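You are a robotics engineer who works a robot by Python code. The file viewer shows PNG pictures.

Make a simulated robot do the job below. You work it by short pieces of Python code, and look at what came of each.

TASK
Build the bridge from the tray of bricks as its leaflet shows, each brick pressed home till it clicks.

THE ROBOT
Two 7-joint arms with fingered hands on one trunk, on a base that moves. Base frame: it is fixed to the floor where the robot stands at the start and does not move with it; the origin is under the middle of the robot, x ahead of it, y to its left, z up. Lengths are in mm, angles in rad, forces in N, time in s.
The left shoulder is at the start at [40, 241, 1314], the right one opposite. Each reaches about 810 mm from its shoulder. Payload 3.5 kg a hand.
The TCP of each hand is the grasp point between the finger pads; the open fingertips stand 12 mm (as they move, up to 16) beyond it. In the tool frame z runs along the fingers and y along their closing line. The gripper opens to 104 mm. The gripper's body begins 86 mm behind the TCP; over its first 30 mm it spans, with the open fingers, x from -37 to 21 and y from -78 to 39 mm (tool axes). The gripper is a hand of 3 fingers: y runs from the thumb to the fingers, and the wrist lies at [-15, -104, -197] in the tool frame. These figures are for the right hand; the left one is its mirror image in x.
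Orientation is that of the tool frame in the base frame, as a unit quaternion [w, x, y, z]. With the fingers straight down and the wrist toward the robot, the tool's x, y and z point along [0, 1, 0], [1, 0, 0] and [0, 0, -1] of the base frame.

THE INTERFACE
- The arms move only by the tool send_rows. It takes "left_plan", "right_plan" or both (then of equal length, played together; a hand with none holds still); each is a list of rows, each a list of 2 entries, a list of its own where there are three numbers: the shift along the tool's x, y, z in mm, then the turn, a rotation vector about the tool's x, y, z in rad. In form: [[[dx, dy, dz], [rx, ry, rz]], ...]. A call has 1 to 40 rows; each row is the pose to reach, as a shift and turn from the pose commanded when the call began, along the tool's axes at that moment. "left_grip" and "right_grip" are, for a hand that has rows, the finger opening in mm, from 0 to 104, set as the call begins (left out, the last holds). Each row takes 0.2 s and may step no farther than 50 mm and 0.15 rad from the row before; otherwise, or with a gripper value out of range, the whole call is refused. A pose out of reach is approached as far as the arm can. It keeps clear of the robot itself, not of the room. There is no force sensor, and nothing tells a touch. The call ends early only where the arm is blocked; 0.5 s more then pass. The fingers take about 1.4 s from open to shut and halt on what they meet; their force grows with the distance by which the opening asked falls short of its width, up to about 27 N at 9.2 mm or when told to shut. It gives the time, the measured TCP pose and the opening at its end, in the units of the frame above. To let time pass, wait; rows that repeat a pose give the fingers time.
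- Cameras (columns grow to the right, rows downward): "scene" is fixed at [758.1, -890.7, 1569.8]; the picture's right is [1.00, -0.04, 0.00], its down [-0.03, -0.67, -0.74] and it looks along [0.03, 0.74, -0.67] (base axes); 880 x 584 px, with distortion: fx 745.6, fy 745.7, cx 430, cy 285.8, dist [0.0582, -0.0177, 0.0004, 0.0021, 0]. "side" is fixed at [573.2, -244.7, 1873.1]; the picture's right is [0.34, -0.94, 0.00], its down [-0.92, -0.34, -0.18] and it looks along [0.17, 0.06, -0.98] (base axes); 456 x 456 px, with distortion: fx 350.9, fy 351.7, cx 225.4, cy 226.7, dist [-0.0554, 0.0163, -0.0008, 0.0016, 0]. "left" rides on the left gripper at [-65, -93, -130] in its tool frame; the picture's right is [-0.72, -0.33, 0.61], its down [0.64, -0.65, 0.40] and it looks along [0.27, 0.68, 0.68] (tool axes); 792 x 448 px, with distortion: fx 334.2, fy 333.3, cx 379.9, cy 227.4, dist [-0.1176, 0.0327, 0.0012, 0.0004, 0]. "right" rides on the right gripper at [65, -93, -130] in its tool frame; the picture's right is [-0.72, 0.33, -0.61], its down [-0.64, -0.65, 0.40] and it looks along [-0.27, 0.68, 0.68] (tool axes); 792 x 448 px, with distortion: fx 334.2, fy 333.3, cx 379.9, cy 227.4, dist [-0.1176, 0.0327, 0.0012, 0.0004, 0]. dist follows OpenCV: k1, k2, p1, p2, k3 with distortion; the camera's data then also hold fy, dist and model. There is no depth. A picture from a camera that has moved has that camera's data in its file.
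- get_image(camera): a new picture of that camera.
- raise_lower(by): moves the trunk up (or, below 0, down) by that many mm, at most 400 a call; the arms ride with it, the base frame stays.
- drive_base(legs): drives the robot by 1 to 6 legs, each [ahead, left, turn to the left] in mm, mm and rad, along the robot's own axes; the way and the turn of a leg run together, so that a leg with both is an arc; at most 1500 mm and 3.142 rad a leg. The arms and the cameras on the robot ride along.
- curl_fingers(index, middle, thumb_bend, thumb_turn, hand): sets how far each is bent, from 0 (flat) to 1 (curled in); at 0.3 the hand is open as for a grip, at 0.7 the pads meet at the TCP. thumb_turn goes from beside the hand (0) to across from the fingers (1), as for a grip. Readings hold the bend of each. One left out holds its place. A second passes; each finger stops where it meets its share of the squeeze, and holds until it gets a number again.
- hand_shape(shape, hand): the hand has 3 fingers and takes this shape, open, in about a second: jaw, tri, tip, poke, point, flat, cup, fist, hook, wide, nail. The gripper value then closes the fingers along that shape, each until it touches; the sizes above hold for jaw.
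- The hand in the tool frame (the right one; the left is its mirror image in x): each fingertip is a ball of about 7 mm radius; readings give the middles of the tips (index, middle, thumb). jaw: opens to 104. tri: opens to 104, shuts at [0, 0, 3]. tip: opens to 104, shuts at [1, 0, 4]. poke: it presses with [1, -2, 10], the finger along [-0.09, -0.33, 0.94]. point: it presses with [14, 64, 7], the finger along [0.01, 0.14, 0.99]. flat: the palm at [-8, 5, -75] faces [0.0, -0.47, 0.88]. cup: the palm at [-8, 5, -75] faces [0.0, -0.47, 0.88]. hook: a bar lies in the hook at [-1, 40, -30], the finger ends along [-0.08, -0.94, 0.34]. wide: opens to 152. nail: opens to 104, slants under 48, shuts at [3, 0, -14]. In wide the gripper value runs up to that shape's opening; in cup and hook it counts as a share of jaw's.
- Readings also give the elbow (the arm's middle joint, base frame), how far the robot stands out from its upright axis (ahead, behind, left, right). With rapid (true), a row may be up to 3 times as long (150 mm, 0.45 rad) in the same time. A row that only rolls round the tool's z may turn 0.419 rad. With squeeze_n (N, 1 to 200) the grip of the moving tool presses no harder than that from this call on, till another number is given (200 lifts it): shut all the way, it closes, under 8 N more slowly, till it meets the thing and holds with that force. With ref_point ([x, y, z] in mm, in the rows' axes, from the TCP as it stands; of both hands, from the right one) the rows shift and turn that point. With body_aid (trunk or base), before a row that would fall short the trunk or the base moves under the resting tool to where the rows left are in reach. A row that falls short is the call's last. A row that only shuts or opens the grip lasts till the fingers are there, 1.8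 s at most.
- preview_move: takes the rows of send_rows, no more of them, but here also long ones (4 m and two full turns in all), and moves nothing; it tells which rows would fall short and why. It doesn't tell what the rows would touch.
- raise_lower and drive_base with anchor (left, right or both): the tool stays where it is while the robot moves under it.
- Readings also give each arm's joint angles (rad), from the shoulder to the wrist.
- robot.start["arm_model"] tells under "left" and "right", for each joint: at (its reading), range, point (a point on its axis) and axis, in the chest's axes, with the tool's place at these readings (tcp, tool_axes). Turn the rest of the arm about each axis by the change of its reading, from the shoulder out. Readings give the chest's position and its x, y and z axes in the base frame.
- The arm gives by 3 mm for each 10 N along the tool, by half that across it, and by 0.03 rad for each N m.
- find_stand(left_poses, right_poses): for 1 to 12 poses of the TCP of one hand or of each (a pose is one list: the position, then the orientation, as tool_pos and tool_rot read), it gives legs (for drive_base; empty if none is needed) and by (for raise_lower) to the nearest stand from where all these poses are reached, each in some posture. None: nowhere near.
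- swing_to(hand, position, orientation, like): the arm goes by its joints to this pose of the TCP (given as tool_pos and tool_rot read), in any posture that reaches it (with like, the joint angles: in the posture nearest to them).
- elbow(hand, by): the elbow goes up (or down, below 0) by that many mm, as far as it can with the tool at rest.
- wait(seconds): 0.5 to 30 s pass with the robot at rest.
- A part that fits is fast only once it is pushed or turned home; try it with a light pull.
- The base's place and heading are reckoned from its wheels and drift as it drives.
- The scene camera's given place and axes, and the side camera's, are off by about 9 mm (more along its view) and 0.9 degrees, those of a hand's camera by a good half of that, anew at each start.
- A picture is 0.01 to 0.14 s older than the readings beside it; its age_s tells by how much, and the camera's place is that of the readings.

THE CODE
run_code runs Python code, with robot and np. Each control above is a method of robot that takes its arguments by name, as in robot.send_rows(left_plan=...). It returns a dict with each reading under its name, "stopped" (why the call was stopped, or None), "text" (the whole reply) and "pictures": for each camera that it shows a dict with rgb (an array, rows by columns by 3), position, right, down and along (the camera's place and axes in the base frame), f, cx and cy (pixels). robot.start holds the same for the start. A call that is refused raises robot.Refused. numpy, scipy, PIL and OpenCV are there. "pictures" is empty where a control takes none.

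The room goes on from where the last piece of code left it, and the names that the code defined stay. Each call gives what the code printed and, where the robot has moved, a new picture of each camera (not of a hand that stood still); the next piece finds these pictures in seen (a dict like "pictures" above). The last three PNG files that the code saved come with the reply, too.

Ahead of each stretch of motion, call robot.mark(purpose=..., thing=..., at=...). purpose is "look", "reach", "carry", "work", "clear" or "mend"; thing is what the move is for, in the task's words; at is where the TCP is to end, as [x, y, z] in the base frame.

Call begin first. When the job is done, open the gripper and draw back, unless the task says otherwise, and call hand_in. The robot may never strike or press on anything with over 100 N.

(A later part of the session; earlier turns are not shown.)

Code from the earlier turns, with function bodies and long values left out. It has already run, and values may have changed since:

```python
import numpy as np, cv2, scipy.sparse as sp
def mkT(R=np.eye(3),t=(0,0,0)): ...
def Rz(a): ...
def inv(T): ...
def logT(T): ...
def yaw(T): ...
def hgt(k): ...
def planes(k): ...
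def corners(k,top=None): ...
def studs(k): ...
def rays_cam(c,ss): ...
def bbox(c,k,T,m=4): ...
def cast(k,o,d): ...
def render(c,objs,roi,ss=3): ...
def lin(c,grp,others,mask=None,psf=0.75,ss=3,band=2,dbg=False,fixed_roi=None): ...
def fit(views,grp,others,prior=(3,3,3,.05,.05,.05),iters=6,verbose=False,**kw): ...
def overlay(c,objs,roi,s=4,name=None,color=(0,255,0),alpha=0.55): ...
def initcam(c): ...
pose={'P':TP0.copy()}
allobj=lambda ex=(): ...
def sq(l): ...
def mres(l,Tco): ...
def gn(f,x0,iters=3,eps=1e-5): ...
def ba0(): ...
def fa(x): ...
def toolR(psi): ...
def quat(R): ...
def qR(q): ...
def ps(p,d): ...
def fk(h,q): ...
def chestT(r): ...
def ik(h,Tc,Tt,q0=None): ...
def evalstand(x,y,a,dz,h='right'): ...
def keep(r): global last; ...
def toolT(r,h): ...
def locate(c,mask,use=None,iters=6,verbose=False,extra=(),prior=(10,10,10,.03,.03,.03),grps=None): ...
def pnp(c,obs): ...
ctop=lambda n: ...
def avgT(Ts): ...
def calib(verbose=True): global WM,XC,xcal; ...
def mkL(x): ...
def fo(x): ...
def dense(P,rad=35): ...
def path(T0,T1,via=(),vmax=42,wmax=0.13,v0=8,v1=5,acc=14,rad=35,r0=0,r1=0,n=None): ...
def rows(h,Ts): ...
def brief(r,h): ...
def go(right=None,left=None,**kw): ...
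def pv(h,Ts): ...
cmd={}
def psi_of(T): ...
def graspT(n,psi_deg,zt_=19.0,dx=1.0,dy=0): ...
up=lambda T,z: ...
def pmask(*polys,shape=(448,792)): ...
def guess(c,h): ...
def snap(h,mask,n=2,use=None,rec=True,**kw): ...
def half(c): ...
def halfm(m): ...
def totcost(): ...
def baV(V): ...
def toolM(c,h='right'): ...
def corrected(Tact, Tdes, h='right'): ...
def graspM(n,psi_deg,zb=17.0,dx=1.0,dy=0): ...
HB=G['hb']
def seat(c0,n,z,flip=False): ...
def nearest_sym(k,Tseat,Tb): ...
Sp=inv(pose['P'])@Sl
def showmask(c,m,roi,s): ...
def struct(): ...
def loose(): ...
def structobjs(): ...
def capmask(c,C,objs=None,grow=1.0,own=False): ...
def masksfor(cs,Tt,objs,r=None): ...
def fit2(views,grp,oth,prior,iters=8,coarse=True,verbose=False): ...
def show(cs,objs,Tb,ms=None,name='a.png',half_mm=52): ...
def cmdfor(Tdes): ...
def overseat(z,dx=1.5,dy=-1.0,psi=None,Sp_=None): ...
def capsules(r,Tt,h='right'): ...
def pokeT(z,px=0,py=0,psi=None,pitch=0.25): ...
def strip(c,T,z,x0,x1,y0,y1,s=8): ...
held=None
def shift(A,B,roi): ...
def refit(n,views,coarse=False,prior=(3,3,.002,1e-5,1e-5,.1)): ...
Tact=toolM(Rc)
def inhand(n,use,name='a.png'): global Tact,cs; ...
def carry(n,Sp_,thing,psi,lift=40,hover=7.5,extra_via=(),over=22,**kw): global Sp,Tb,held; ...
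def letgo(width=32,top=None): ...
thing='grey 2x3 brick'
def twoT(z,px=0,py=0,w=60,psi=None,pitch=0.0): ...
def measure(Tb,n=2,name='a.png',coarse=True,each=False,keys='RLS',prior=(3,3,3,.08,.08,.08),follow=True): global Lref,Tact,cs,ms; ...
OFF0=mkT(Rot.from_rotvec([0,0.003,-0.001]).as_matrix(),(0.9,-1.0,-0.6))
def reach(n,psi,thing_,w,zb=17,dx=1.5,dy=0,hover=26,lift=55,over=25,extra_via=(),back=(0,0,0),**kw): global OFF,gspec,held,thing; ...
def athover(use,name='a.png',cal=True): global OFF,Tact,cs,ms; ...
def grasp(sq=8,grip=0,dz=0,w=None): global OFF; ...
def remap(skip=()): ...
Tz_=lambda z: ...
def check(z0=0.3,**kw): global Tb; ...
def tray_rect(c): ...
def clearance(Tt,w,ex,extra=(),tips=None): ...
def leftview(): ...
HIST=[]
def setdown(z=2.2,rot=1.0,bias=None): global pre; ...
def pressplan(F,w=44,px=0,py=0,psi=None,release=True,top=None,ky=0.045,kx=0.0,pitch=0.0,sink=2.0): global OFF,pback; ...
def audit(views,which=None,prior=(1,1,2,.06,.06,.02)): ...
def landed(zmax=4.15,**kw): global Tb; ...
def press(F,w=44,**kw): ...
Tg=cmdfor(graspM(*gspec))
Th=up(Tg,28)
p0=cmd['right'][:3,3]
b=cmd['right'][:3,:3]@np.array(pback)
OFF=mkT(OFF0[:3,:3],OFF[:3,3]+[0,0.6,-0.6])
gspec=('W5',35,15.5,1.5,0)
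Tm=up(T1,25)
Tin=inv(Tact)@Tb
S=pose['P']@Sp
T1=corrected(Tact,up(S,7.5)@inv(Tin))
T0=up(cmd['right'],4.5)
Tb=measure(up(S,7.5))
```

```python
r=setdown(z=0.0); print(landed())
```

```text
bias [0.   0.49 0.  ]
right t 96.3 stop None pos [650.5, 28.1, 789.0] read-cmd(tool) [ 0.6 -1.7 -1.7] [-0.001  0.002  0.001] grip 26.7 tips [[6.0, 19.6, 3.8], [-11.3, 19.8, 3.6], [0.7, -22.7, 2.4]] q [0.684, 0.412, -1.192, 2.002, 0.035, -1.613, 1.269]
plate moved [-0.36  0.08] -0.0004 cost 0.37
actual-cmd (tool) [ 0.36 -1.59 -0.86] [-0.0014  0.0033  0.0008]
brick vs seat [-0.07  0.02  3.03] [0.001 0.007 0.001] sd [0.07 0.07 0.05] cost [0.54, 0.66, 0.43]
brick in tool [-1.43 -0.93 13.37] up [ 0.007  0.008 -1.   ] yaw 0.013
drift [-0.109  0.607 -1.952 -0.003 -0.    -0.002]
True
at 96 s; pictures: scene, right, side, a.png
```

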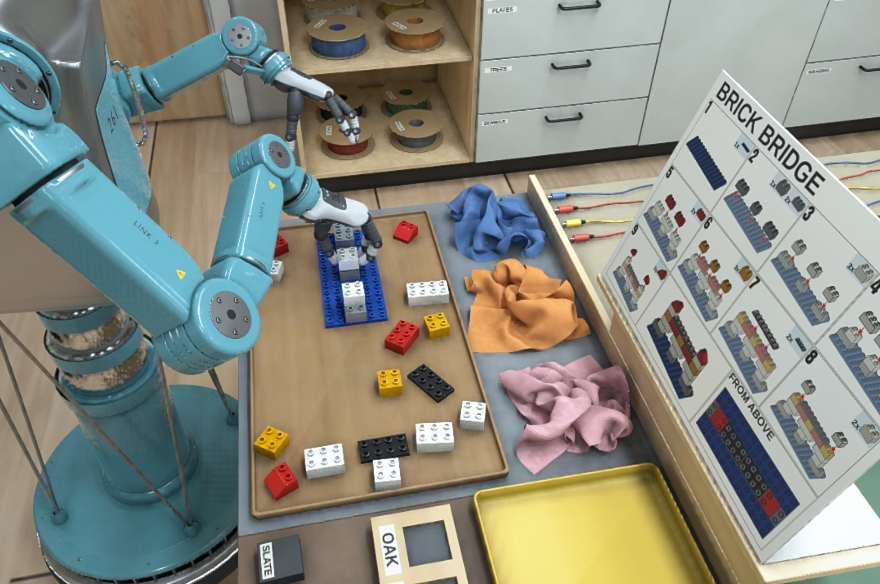

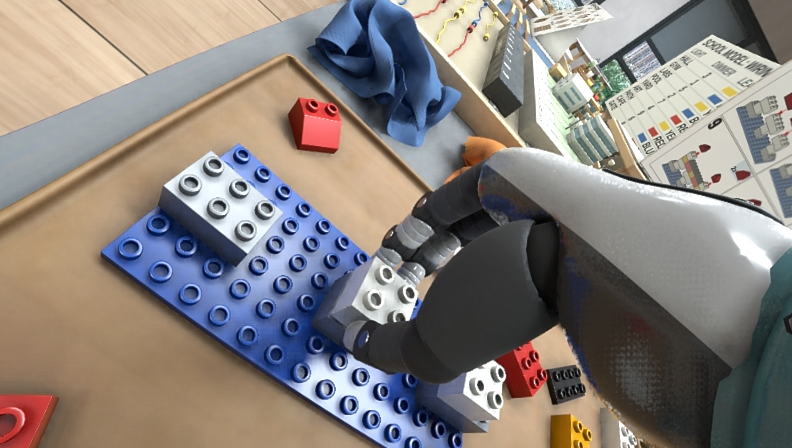

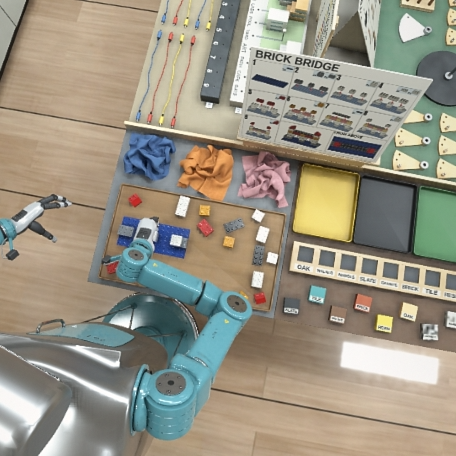

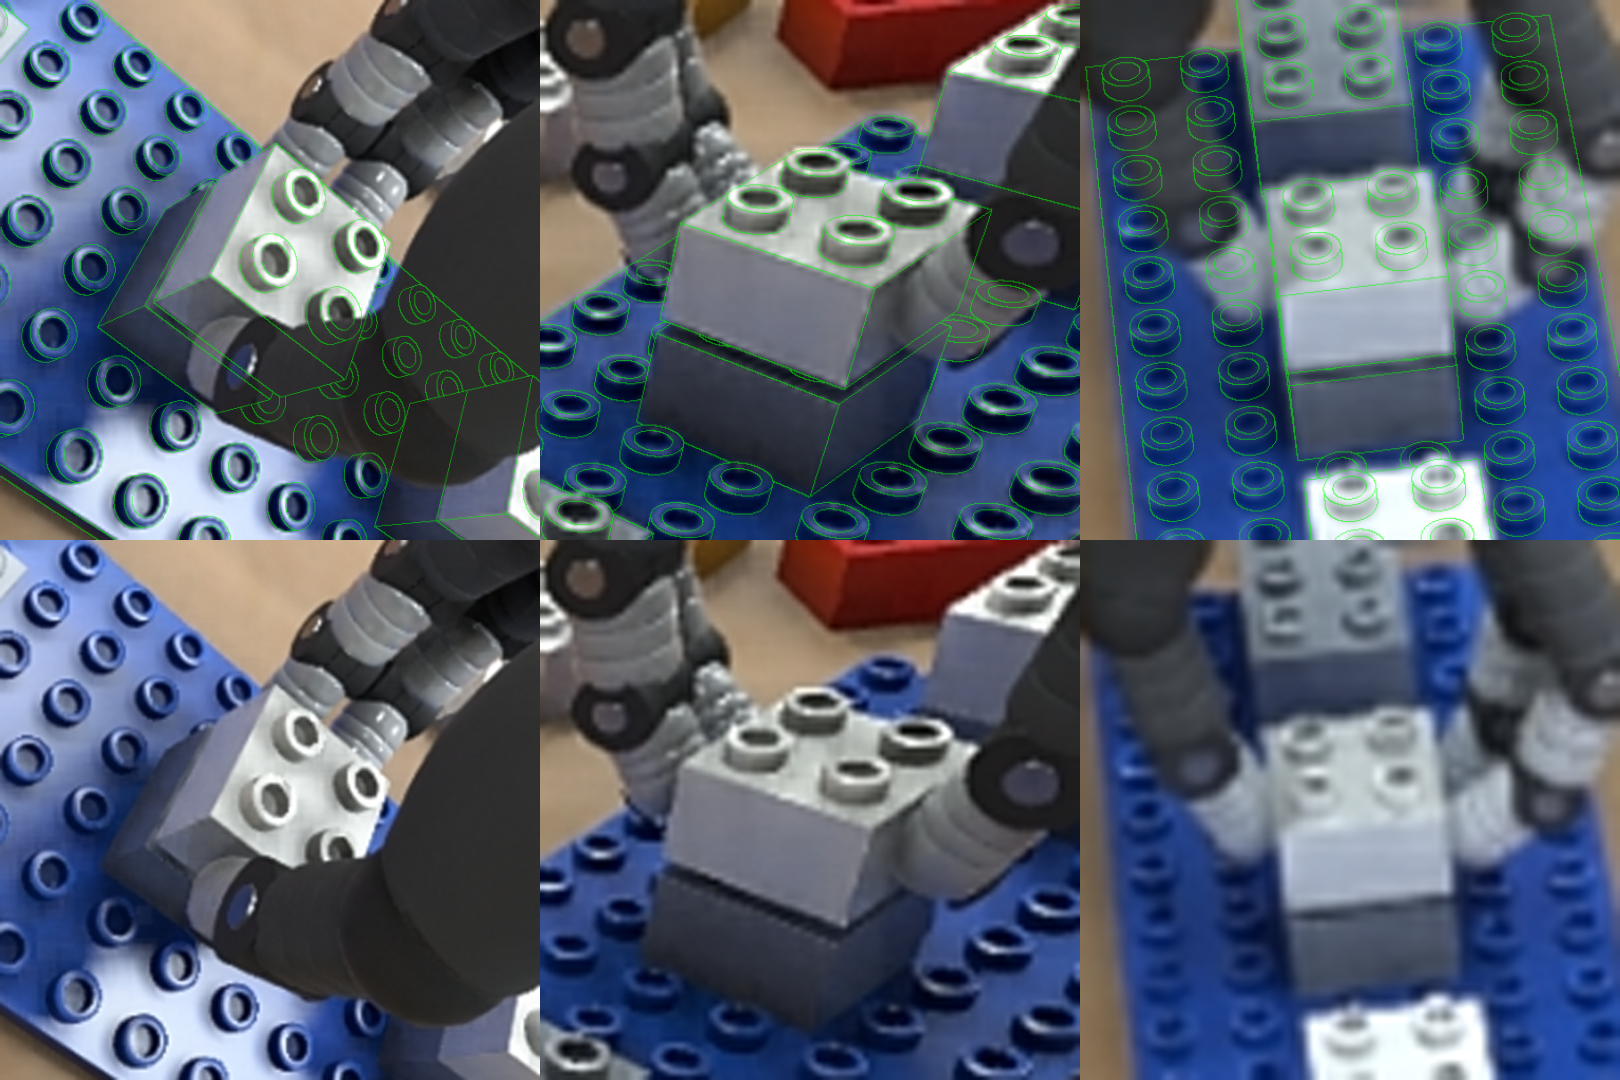

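```python
import inspect
print(held, logT(inv(pose['P']@Sp)@Tb).round(3))
A,B=pressplan(32,py=-1)
for T in A: print((inv(cmd['right'])@T)[:3,3].round(1))
A=[A[0],A[0]]+A if False else A
r=go(A,right_grip=44,squeeze_n=200)
Tb=measure(up(pose['P']@Sp,3.1),coarse=False)
```

```text
W5 [-0.068  0.016  3.029  0.001  0.007  0.001]
[-0.  0. -1.]
[ -0.    0.1 -13.1]
[  0.3  -6.7 -29.7]
[  1.2 -23.  -29.8]
[  1.6 -28.9 -24. ]
right t 97.7 stop None pos [619.7, 23.4, 810.3] read-cmd(tool) [-0.5 -3.8  0.8] [ 0.002  0.005 -0.002] grip 42.4 tips [[6.2, 29.1, 4.1], [-10.6, 28.4, 4.2], [-0.1, -29.9, 3.4]] q [0.67, 0.412, -1.211, 2.133, 0.021, -1.744, 1.3]
plate moved [-0.32  0.78] 0.0035 cost 0.4
actual-cmd (tool) [-0.9  -2.74  0.91] [ 0.0029  0.0039 -0.004 ]
brick vs seat [ 0.08 -0.04  3.15] [-0.003  0.012 -0.002] sd [0.08 0.08 0.07] cost [0.82, 0.71, 0.49]
brick in tool [-1.75 28.71 35.25] up [ 0.013 -0.006 -1.   ] yaw 0.002
at 98 s; pictures: scene, right, side, a.png
```

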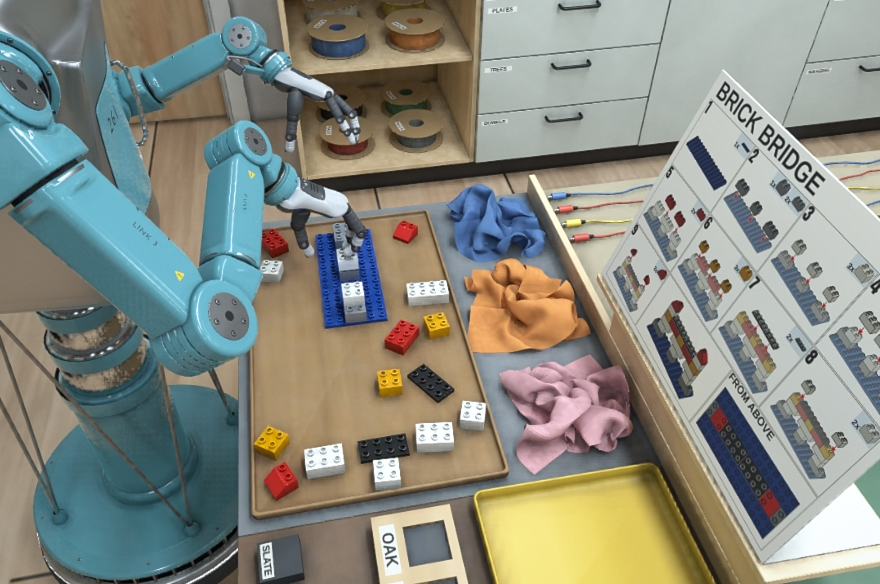

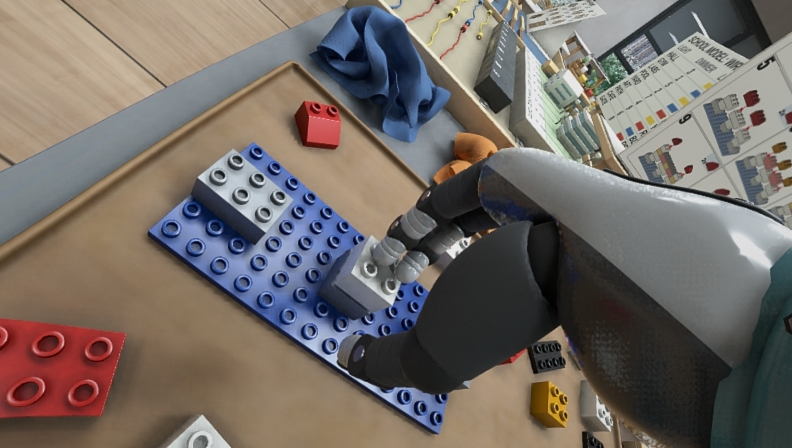

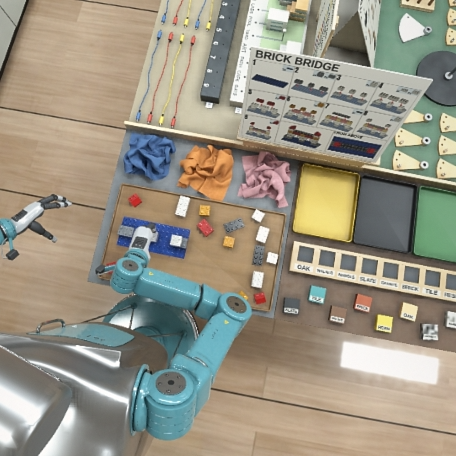

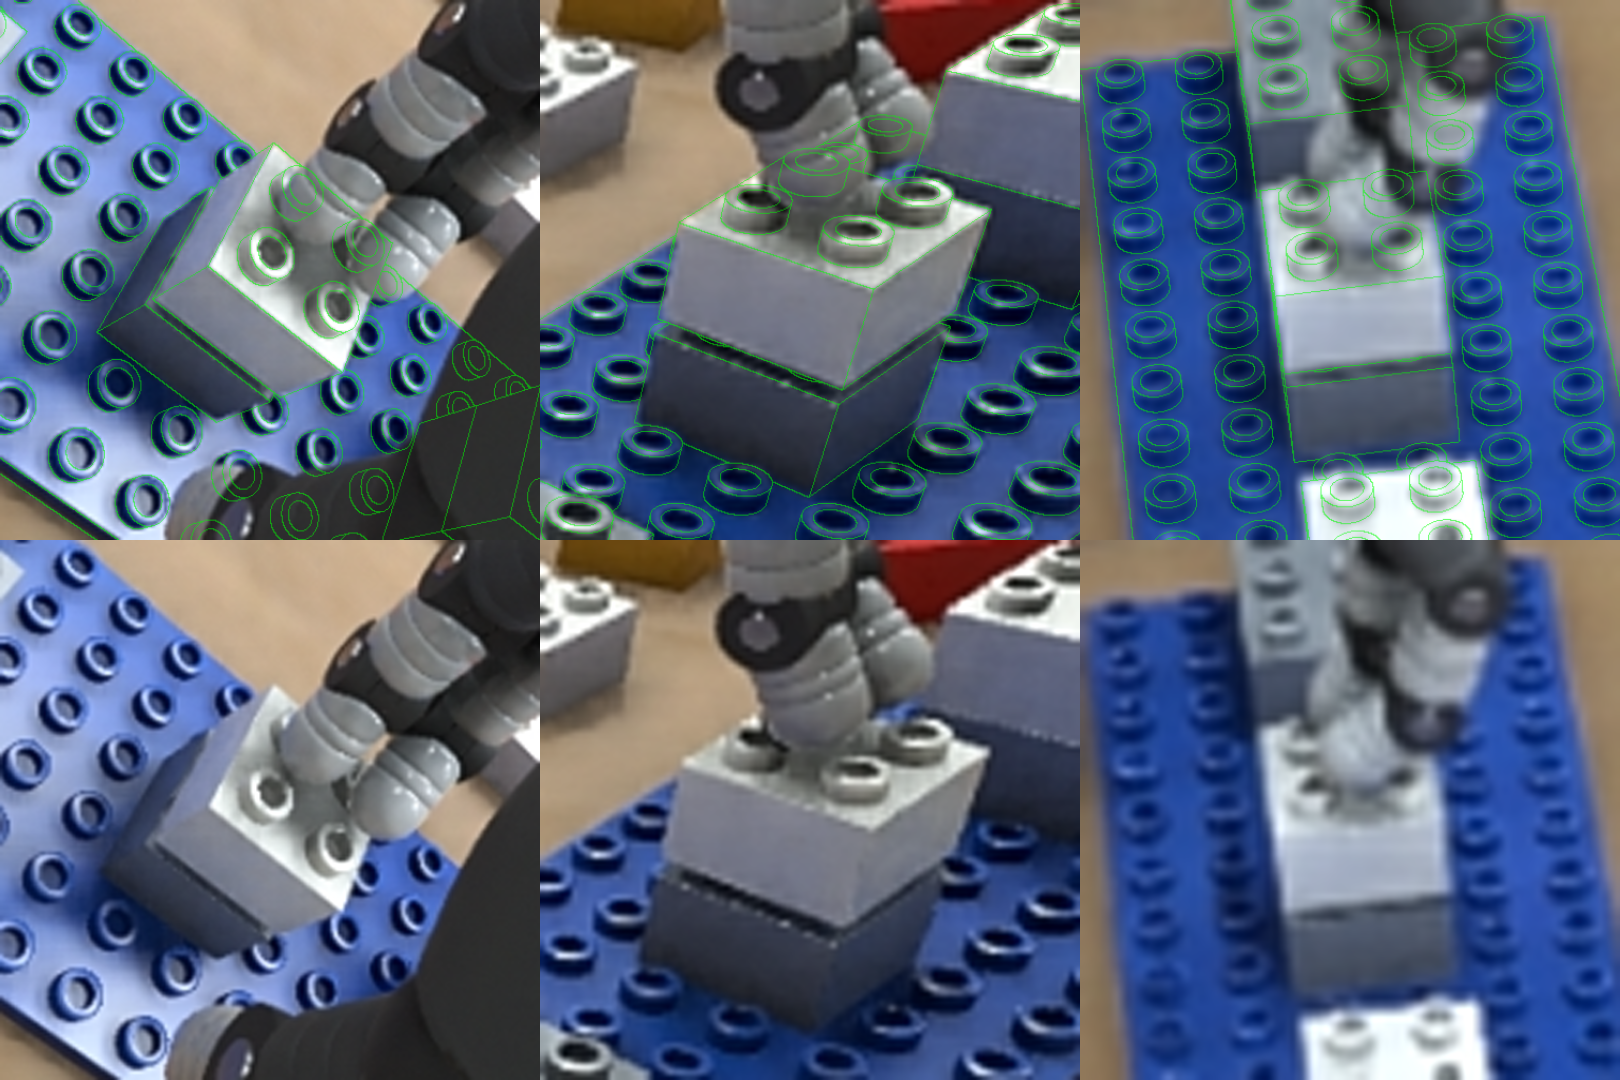

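```python
_,B=pressplan(32,py=-1,release=False)
print([(inv(cmd['right'])@T)[:3,3].round(1).tolist() for T in B])
r=go(B); check()
```

```text
[[-0.4, -0.8, 4.5], [-0.4, -1.1, 9.1], [-0.4, -1.7, 13.6], [-0.4, -2.2, 18.1]]
right t 99.0 stop None pos [621.7, 24.8, 801.8] read-cmd(tool) [ 1.   0.6 -8.8] [-0.027  0.009  0.008] grip 43.4 tips [[5.7, 27.1, 3.6], [-10.9, 28.0, 2.8], [-0.1, -29.9, 3.4]] q [0.651, 0.415, -1.229, 2.115, -0.031, -1.712, 1.314]
plate moved [-0.06 -0.07] -0.0004 cost 0.4
actual-cmd (tool) [ 0.32 -0.5  -8.97] [-0.0251  0.0072  0.0032]
brick vs seat [-0.05 -0.1  -0.07] [-0.005  0.005 -0.001] sd [0.07 0.08 0.06] cost [0.63, 0.5, 0.42]
brick in tool [-2.76 27.97 31.02] up [ 0.009  0.02  -1.   ] yaw -0.003
balls in plate axes [[8.2, 1.4, 27.5], [-8.4, 0.6, 28.1]]
at 99 s; pictures: scene, right, side, a.png
```

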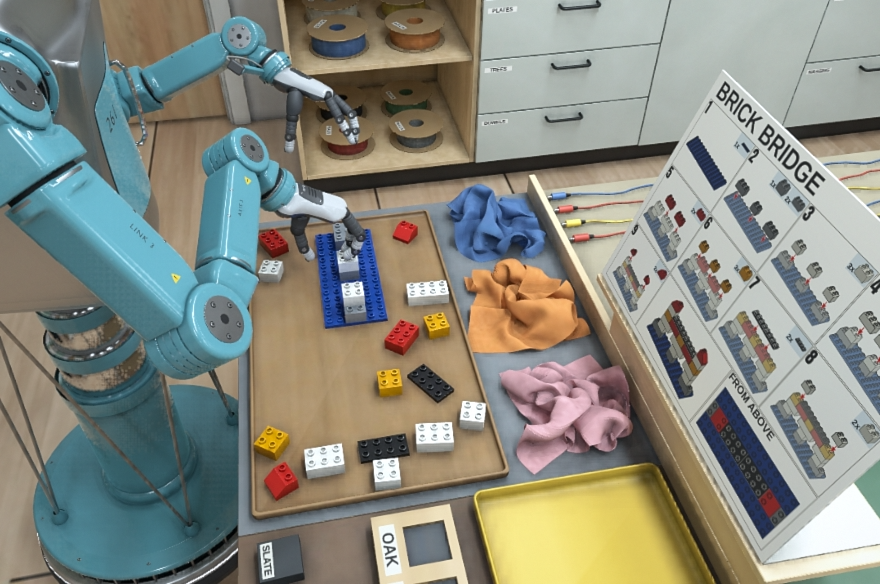

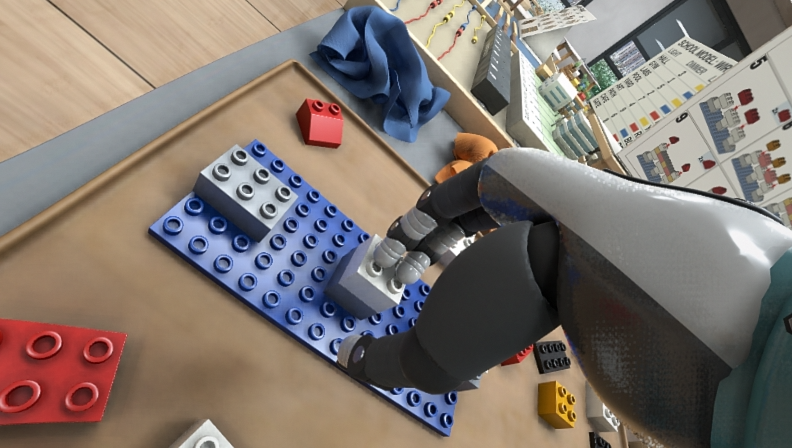

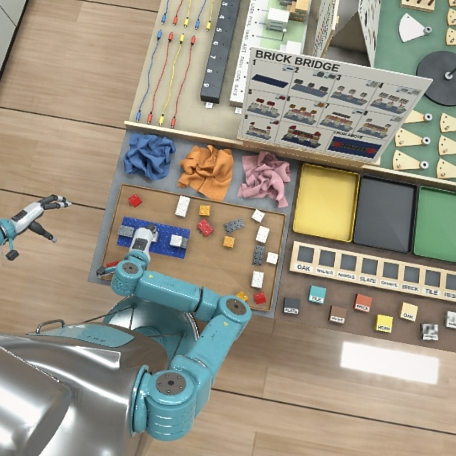

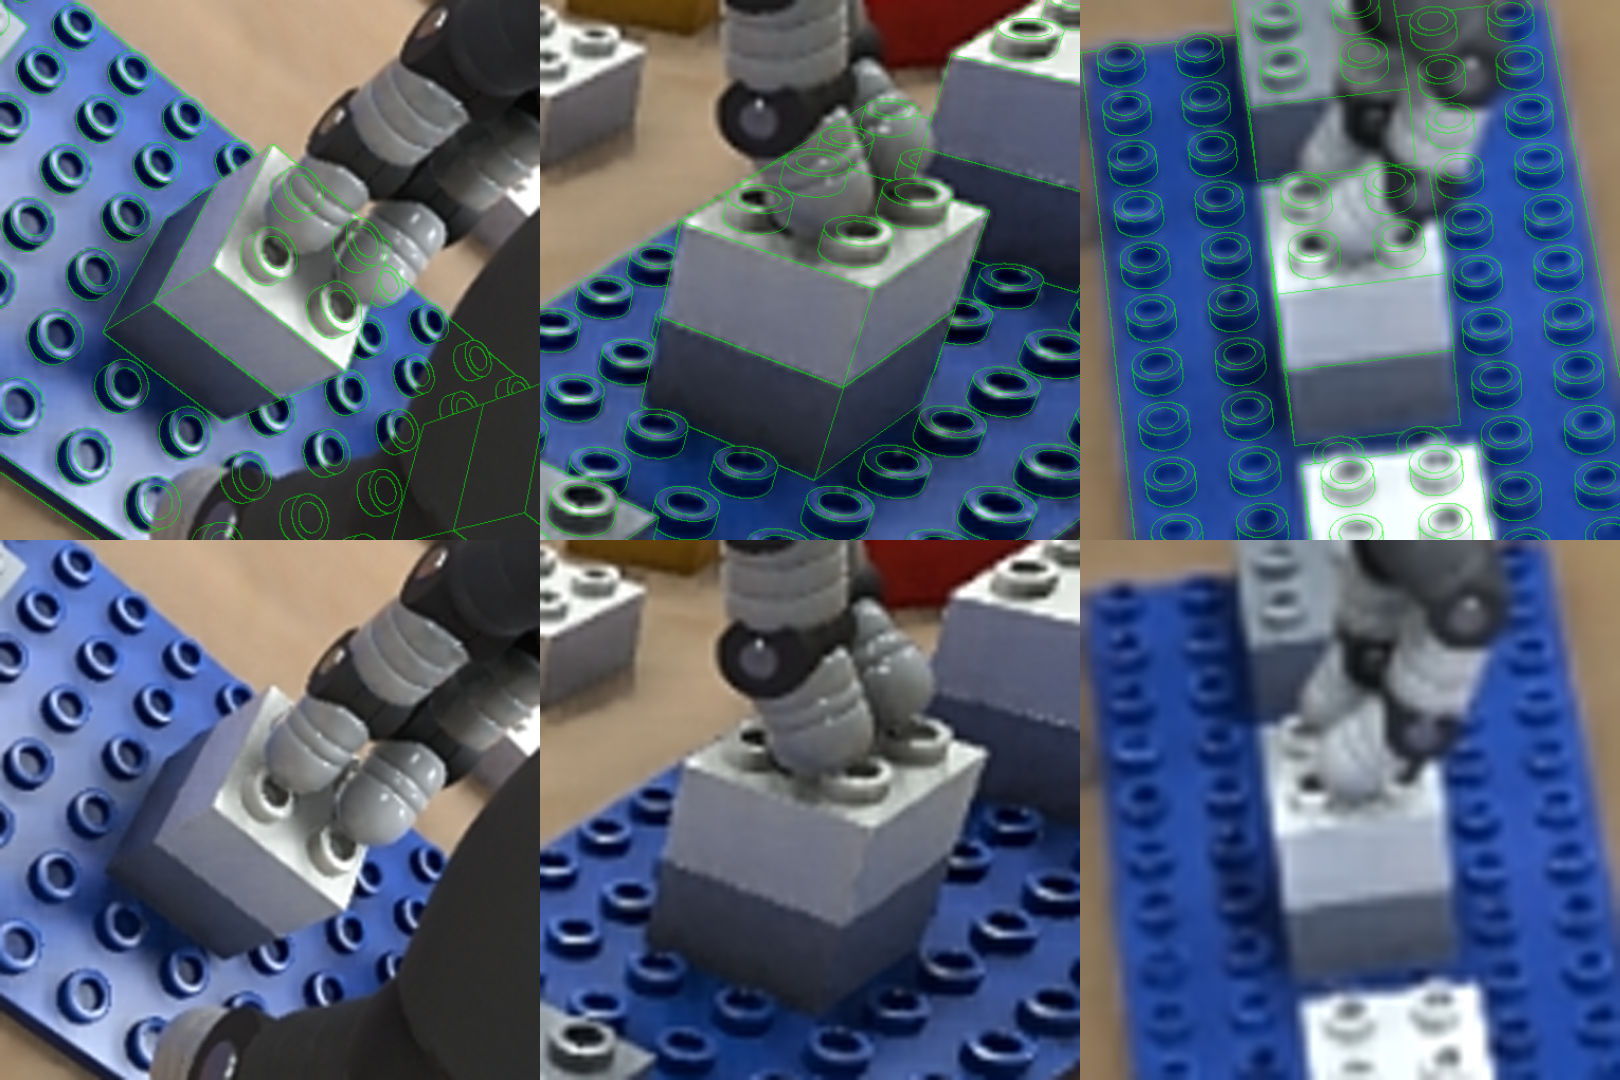

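```python
for dx in (1.5,3,4.5):
    for zb in (15.5,17):
        print(dx,zb,clearance(graspM('W4',5,zb,dx,0),42,['W4','P']),clearance(graspM('W4',5,zb,dx,0),28,['W4','P']))
print(pose['W4'][:3,3].round(1),np.degrees(yaw(pose['W4'])).round(1), OFF0[:3,3], cmd['right'][:3,3])
```

```text
1.5 15.5 {'m-rim': -1.6} {'m-rim': -1.3}
1.5 17 {'m-rim': -0.6} {'m-rim': -0.4}
3 15.5 {'m-rim': -0.3} {'m-rim': -0.0}
3 17 {'m-rim': 0.5} {'m-rim': 0.8}
4.5 15.5 {'m-rim': 1.0} {'m-rim': 1.3}
4.5 17 {'m-rim': 1.7} {'m-rim': 2.0}
[ 715.2 -359.7  742.9] 5.7 [ 0.9 -1.  -0.6] [621.30857128  23.73898699 793.01789958]
at 99 s; pictures: none, as the robot has not moved
```

```python
r=reach('W4',5,'white 2x2 brick',42,zb=16,dx=5,back=np.array(pback)*2,lift=50,over=40)
athover(['W4','K2','V1','V2'])
print(clearance(graspM(*gspec),42,['W4','P']))
```

```text
14 every row is in reach
right t 102.2 stop None pos [718.3, -350.2, 786.1] read-cmd(tool) [ 1.1 -2.   1.2] [ 0.     0.001 -0.005] grip 42.9 tips [[5.5, 28.0, 4.5], [-10.3, 27.5, 4.2], [-0.5, -28.6, 2.9]] q [0.358, 1.522, -0.922, 1.953, 0.435, -0.541, 1.237]
plate moved [0.13 0.03] -0.0002 0.43
{'S1': ([-0.5, -0.1], np.float64(0.0), [0.23]), 'R2': ([-0.5, -0.1], np.float64(0.006), [0.23]), 'W3': ([-0.5, -0.1], np.float64(0.003), [0.45]), 'V1': ([-0.2, 0.1], np.float64(-0.008), [0.84]), 'W4': ([-0.1, 0.0], np.float64(0.001), [0.68])}
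{'W4': ([0.0, -0.0], np.float64(-0.0), [0.42, 0.69]), 'K2': ([-0.0, -0.0], np.float64(0.0), [1.11, 0.21]), 'V1': ([-0.0, -0.0], np.float64(0.001), [0.46, 0.83]), 'V2': ([0.0, 0.0], np.float64(-0.0), [0.6, 0.44])}
actual-cmd [-0.362 -2.256  0.167  0.003  0.009 -0.005]
{'m-rim': 1.5}
at 102 s; pictures: scene, right, side, a.png
```

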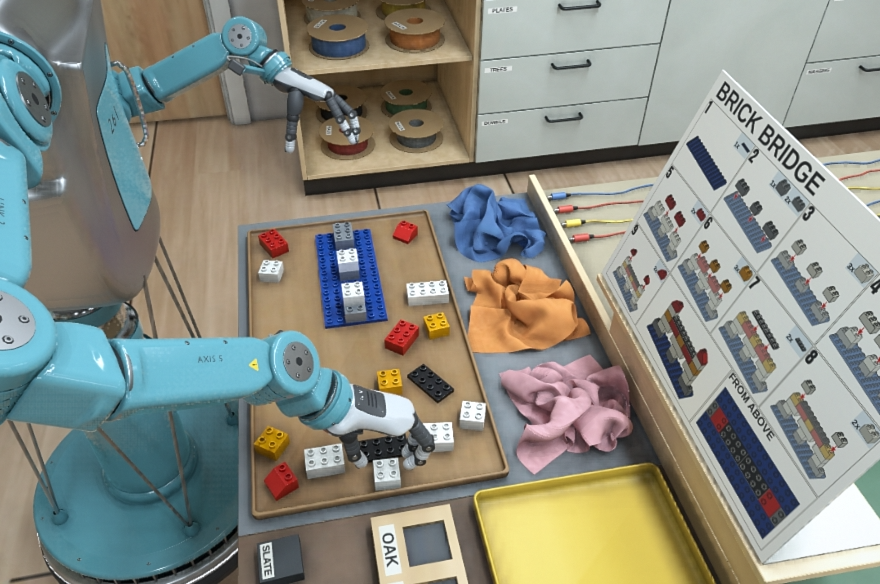

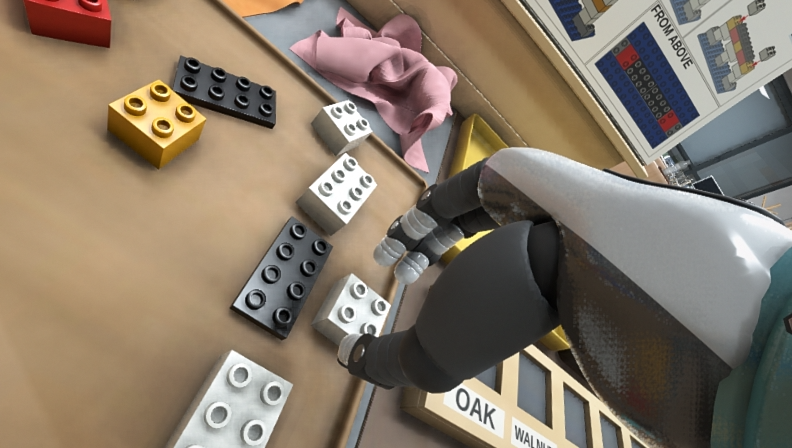

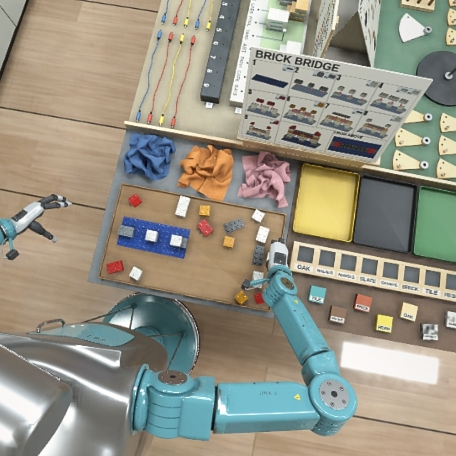

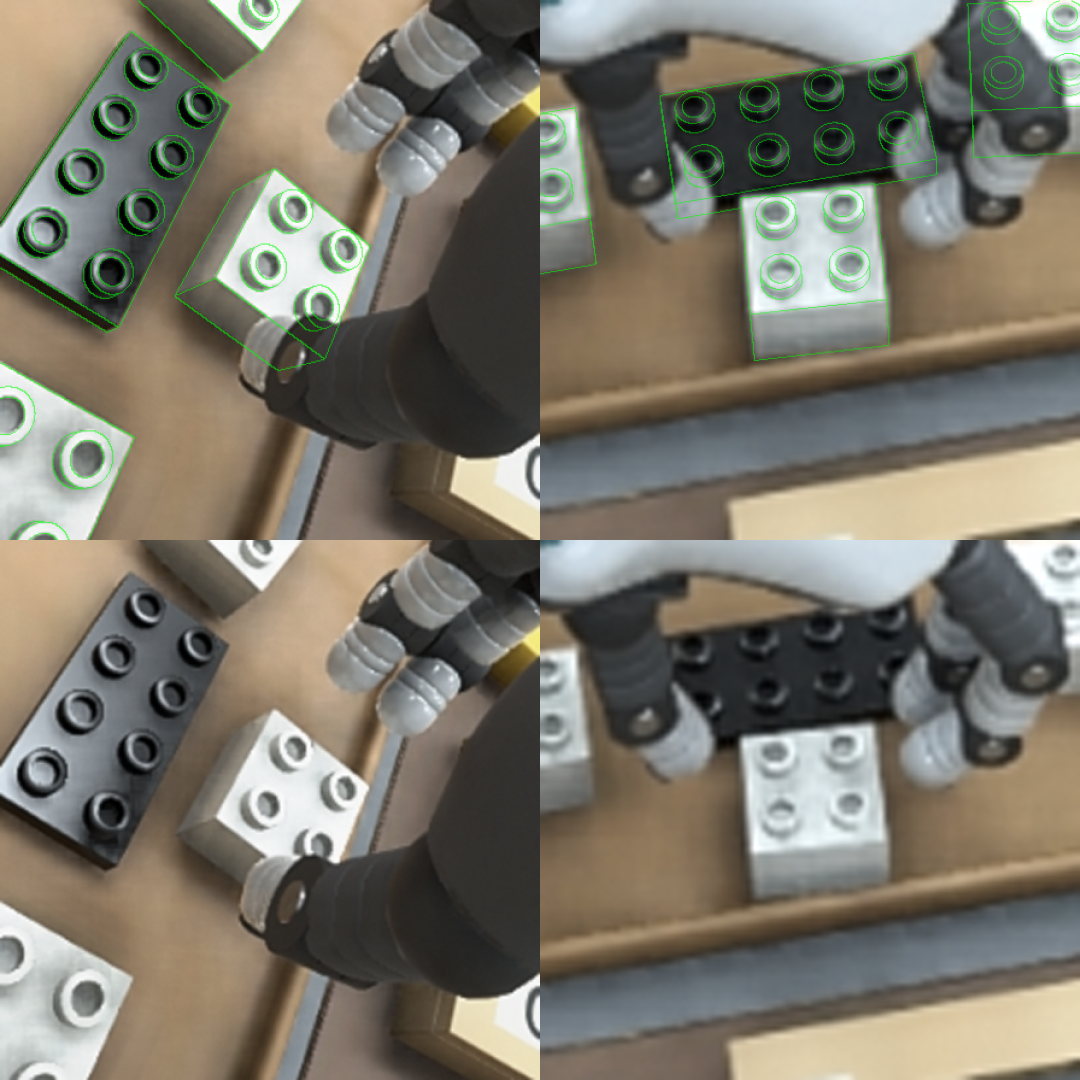

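```python
r=grasp(sq=200,grip=24)
Tb,Tin=inhand('W4',['K2','V1','V2','Y2'])
```

```text
right t 103.3 stop None pos [717.4, -350.0, 761.5] read-cmd(tool) [ 0.4 -4.1 -0. ] [0.    0.001 0.   ] grip 42.9 tips [[5.5, 28.0, 4.5], [-10.3, 27.5, 4.2], [-0.5, -28.6, 2.9]] q [0.337, 1.45, -0.927, 1.89, 0.37, -0.538, 1.258]
right t 104.6 stop None pos [717.6, -349.8, 761.5] read-cmd(tool) [ 0.6 -3.9 -0. ] [0.    0.001 0.   ] grip 27.6 tips [[5.0, 19.6, 5.2], [-10.8, 20.2, 3.3], [0.4, -20.8, 2.3]] q [0.337, 1.45, -0.927, 1.89, 0.37, -0.538, 1.258]
actual-cmd [ 0.212 -2.457  0.184  0.    -0.001 -0.002] brick moved [-0.053 -0.087  0.888 -0.021  0.011 -0.034]
brick in tool [-5.29  0.15 14.52] up [ 0.016  0.011 -1.   ] yaw 0.034 [0.54, 0.74]
at 105 s; pictures: scene, right, side, a.png
```

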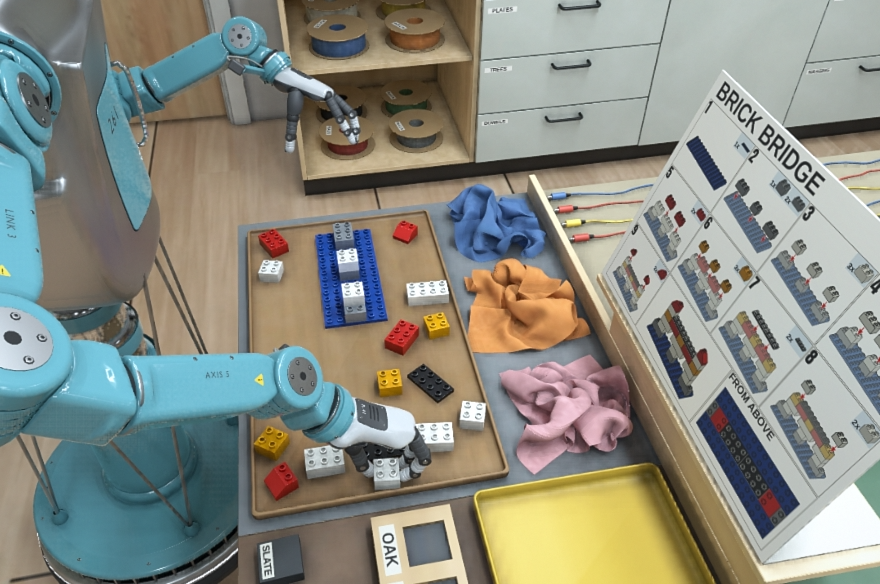

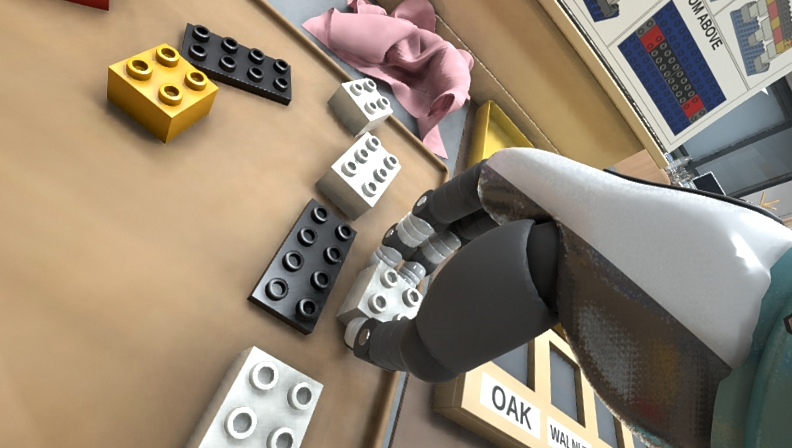

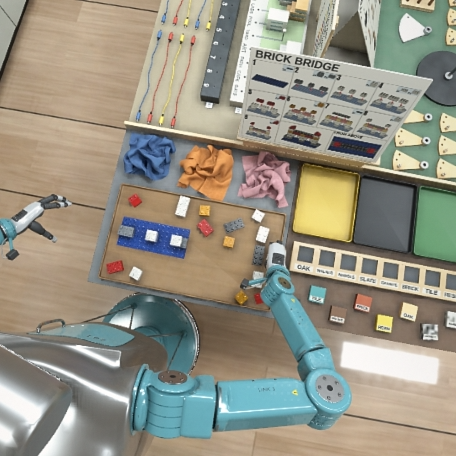

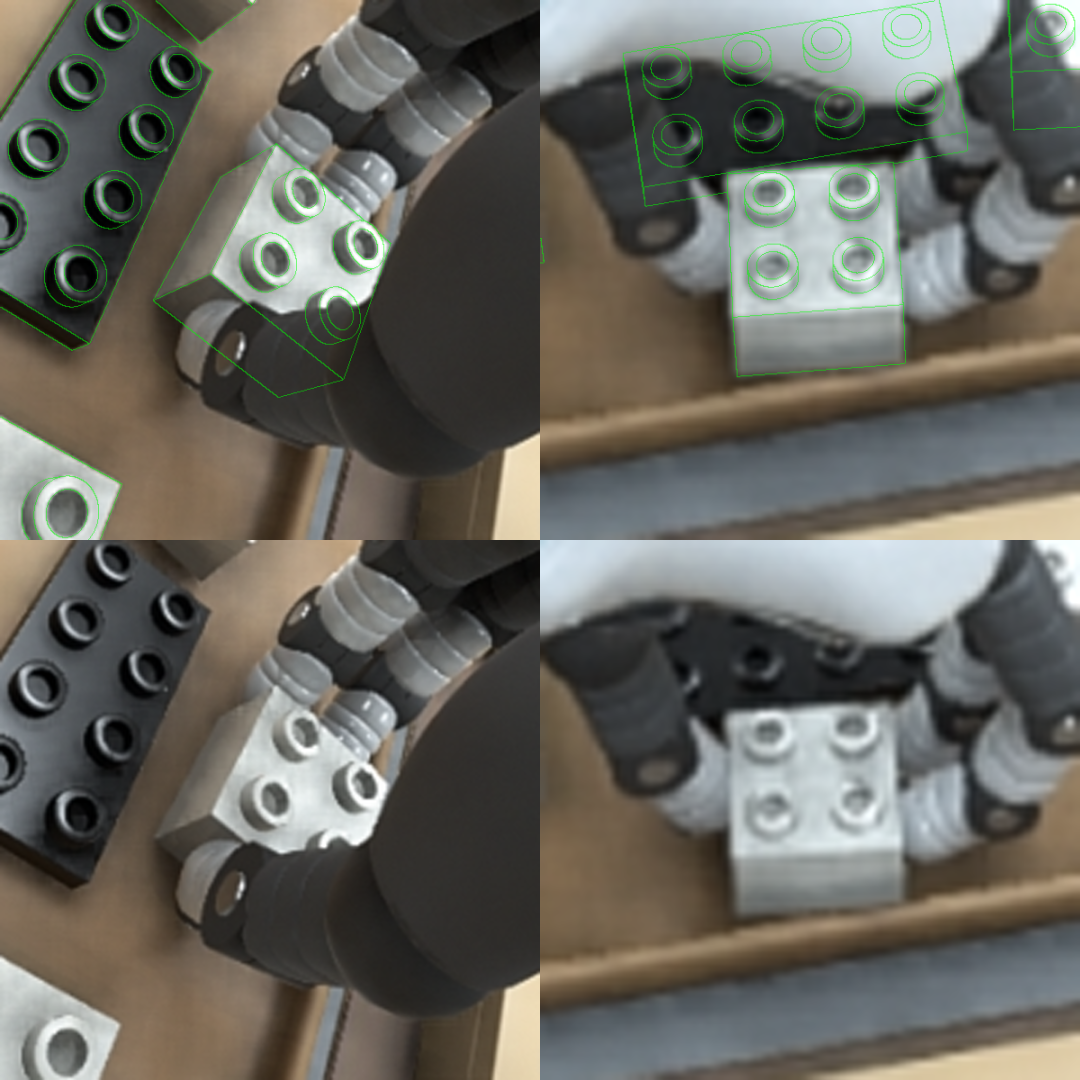

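```python
OFF=mkT(OFF0[:3,:3],(0.6,-2.4,0.6))
r=carry('W4',seat(11,2,HB),thing,8,lift=85,hover=8,over=48,v1=3)
Tb=measure(Tb)
```

```text
psi 11.1 rows 17
right t 108.4 stop None pos [635.7, 110.1, 795.0] read-cmd(tool) [ 0.7 -2.   0. ] [ 0.001  0.004 -0.   ] grip 27.7 tips [[5.0, 19.6, 5.2], [-10.8, 20.2, 3.3], [0.0, -22.1, 2.8]] q [0.752, 0.169, -1.26, 1.82, 0.005, -1.653, 1.302]
plate moved [ 0.05 -0.04] -0.0006 cost 0.42
actual-cmd (tool) [ 1.02 -2.4  -0.64] [ 0.0018  0.0049 -0.0005]
brick vs seat [-0.09 -0.23  8.38] [-0.006 -0.007  0.007] sd [0.1  0.08 0.07] cost [0.56, 0.74, 0.56]
brick in tool [-5.92  0.17 15.36] up [ 0.024  0.002 -1.   ] yaw 0.027
at 108 s; pictures: scene, right, side, a.png
```

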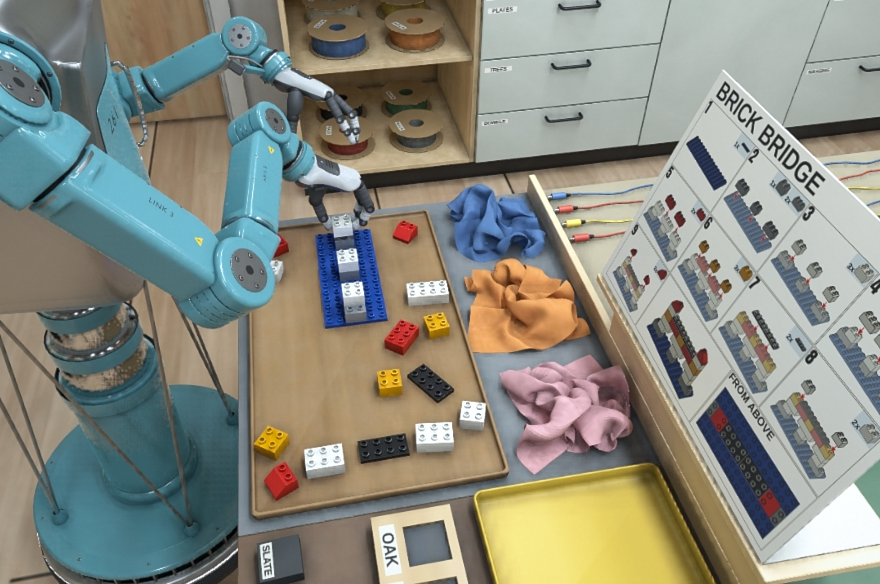

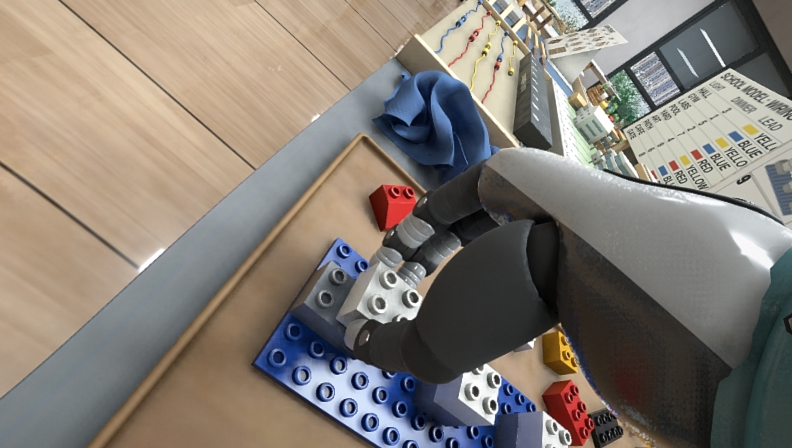

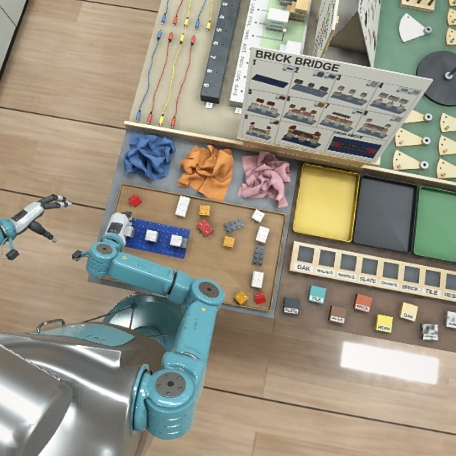

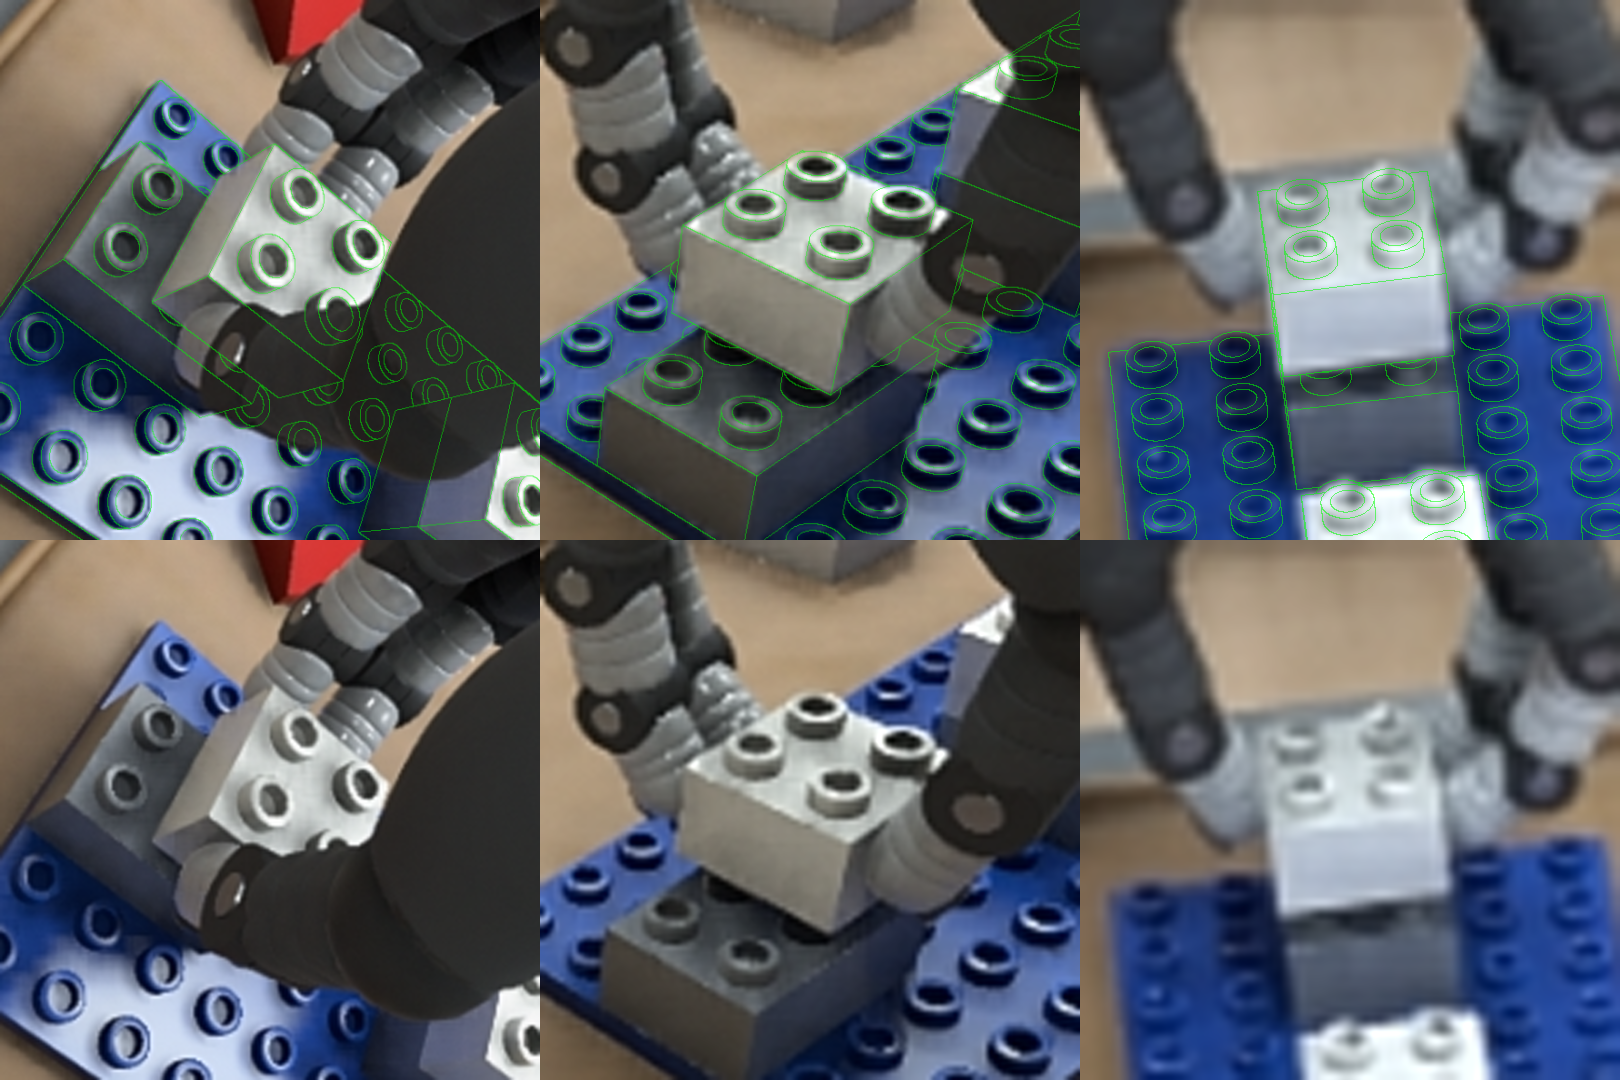

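```python
r=setdown(z=0.3); print(landed())
```

```text
bias [0.  0.7 0. ]
right t 109.5 stop None pos [635.7, 109.4, 789.7] read-cmd(tool) [-0.1 -1.7 -2.7] [-0.001  0.001  0.003] grip 28.2 tips [[6.4, 20.2, 3.4], [-10.7, 19.7, 2.5], [0.0, -22.1, 2.8]] q [0.745, 0.166, -1.257, 1.805, 0.002, -1.642, 1.307]
plate moved [-0.06 -0.  ] 0.0 cost 0.42
actual-cmd (tool) [ 0.6  -2.43 -2.96] [-0.0007  0.0028  0.0015]
brick vs seat [-1.08 -0.78  3.93] [-0.014 -0.007 -0.004] sd [0.1  0.09 0.07] cost [0.5, 0.76, 0.52]
brick in tool [-6.18 -0.24 14.06] up [ 0.036 -0.002 -0.999] yaw 0.029
drift [-0.423 -0.033 -2.312 -0.002 -0.002  0.002]
False
at 110 s; pictures: scene, right, side, a.png
```

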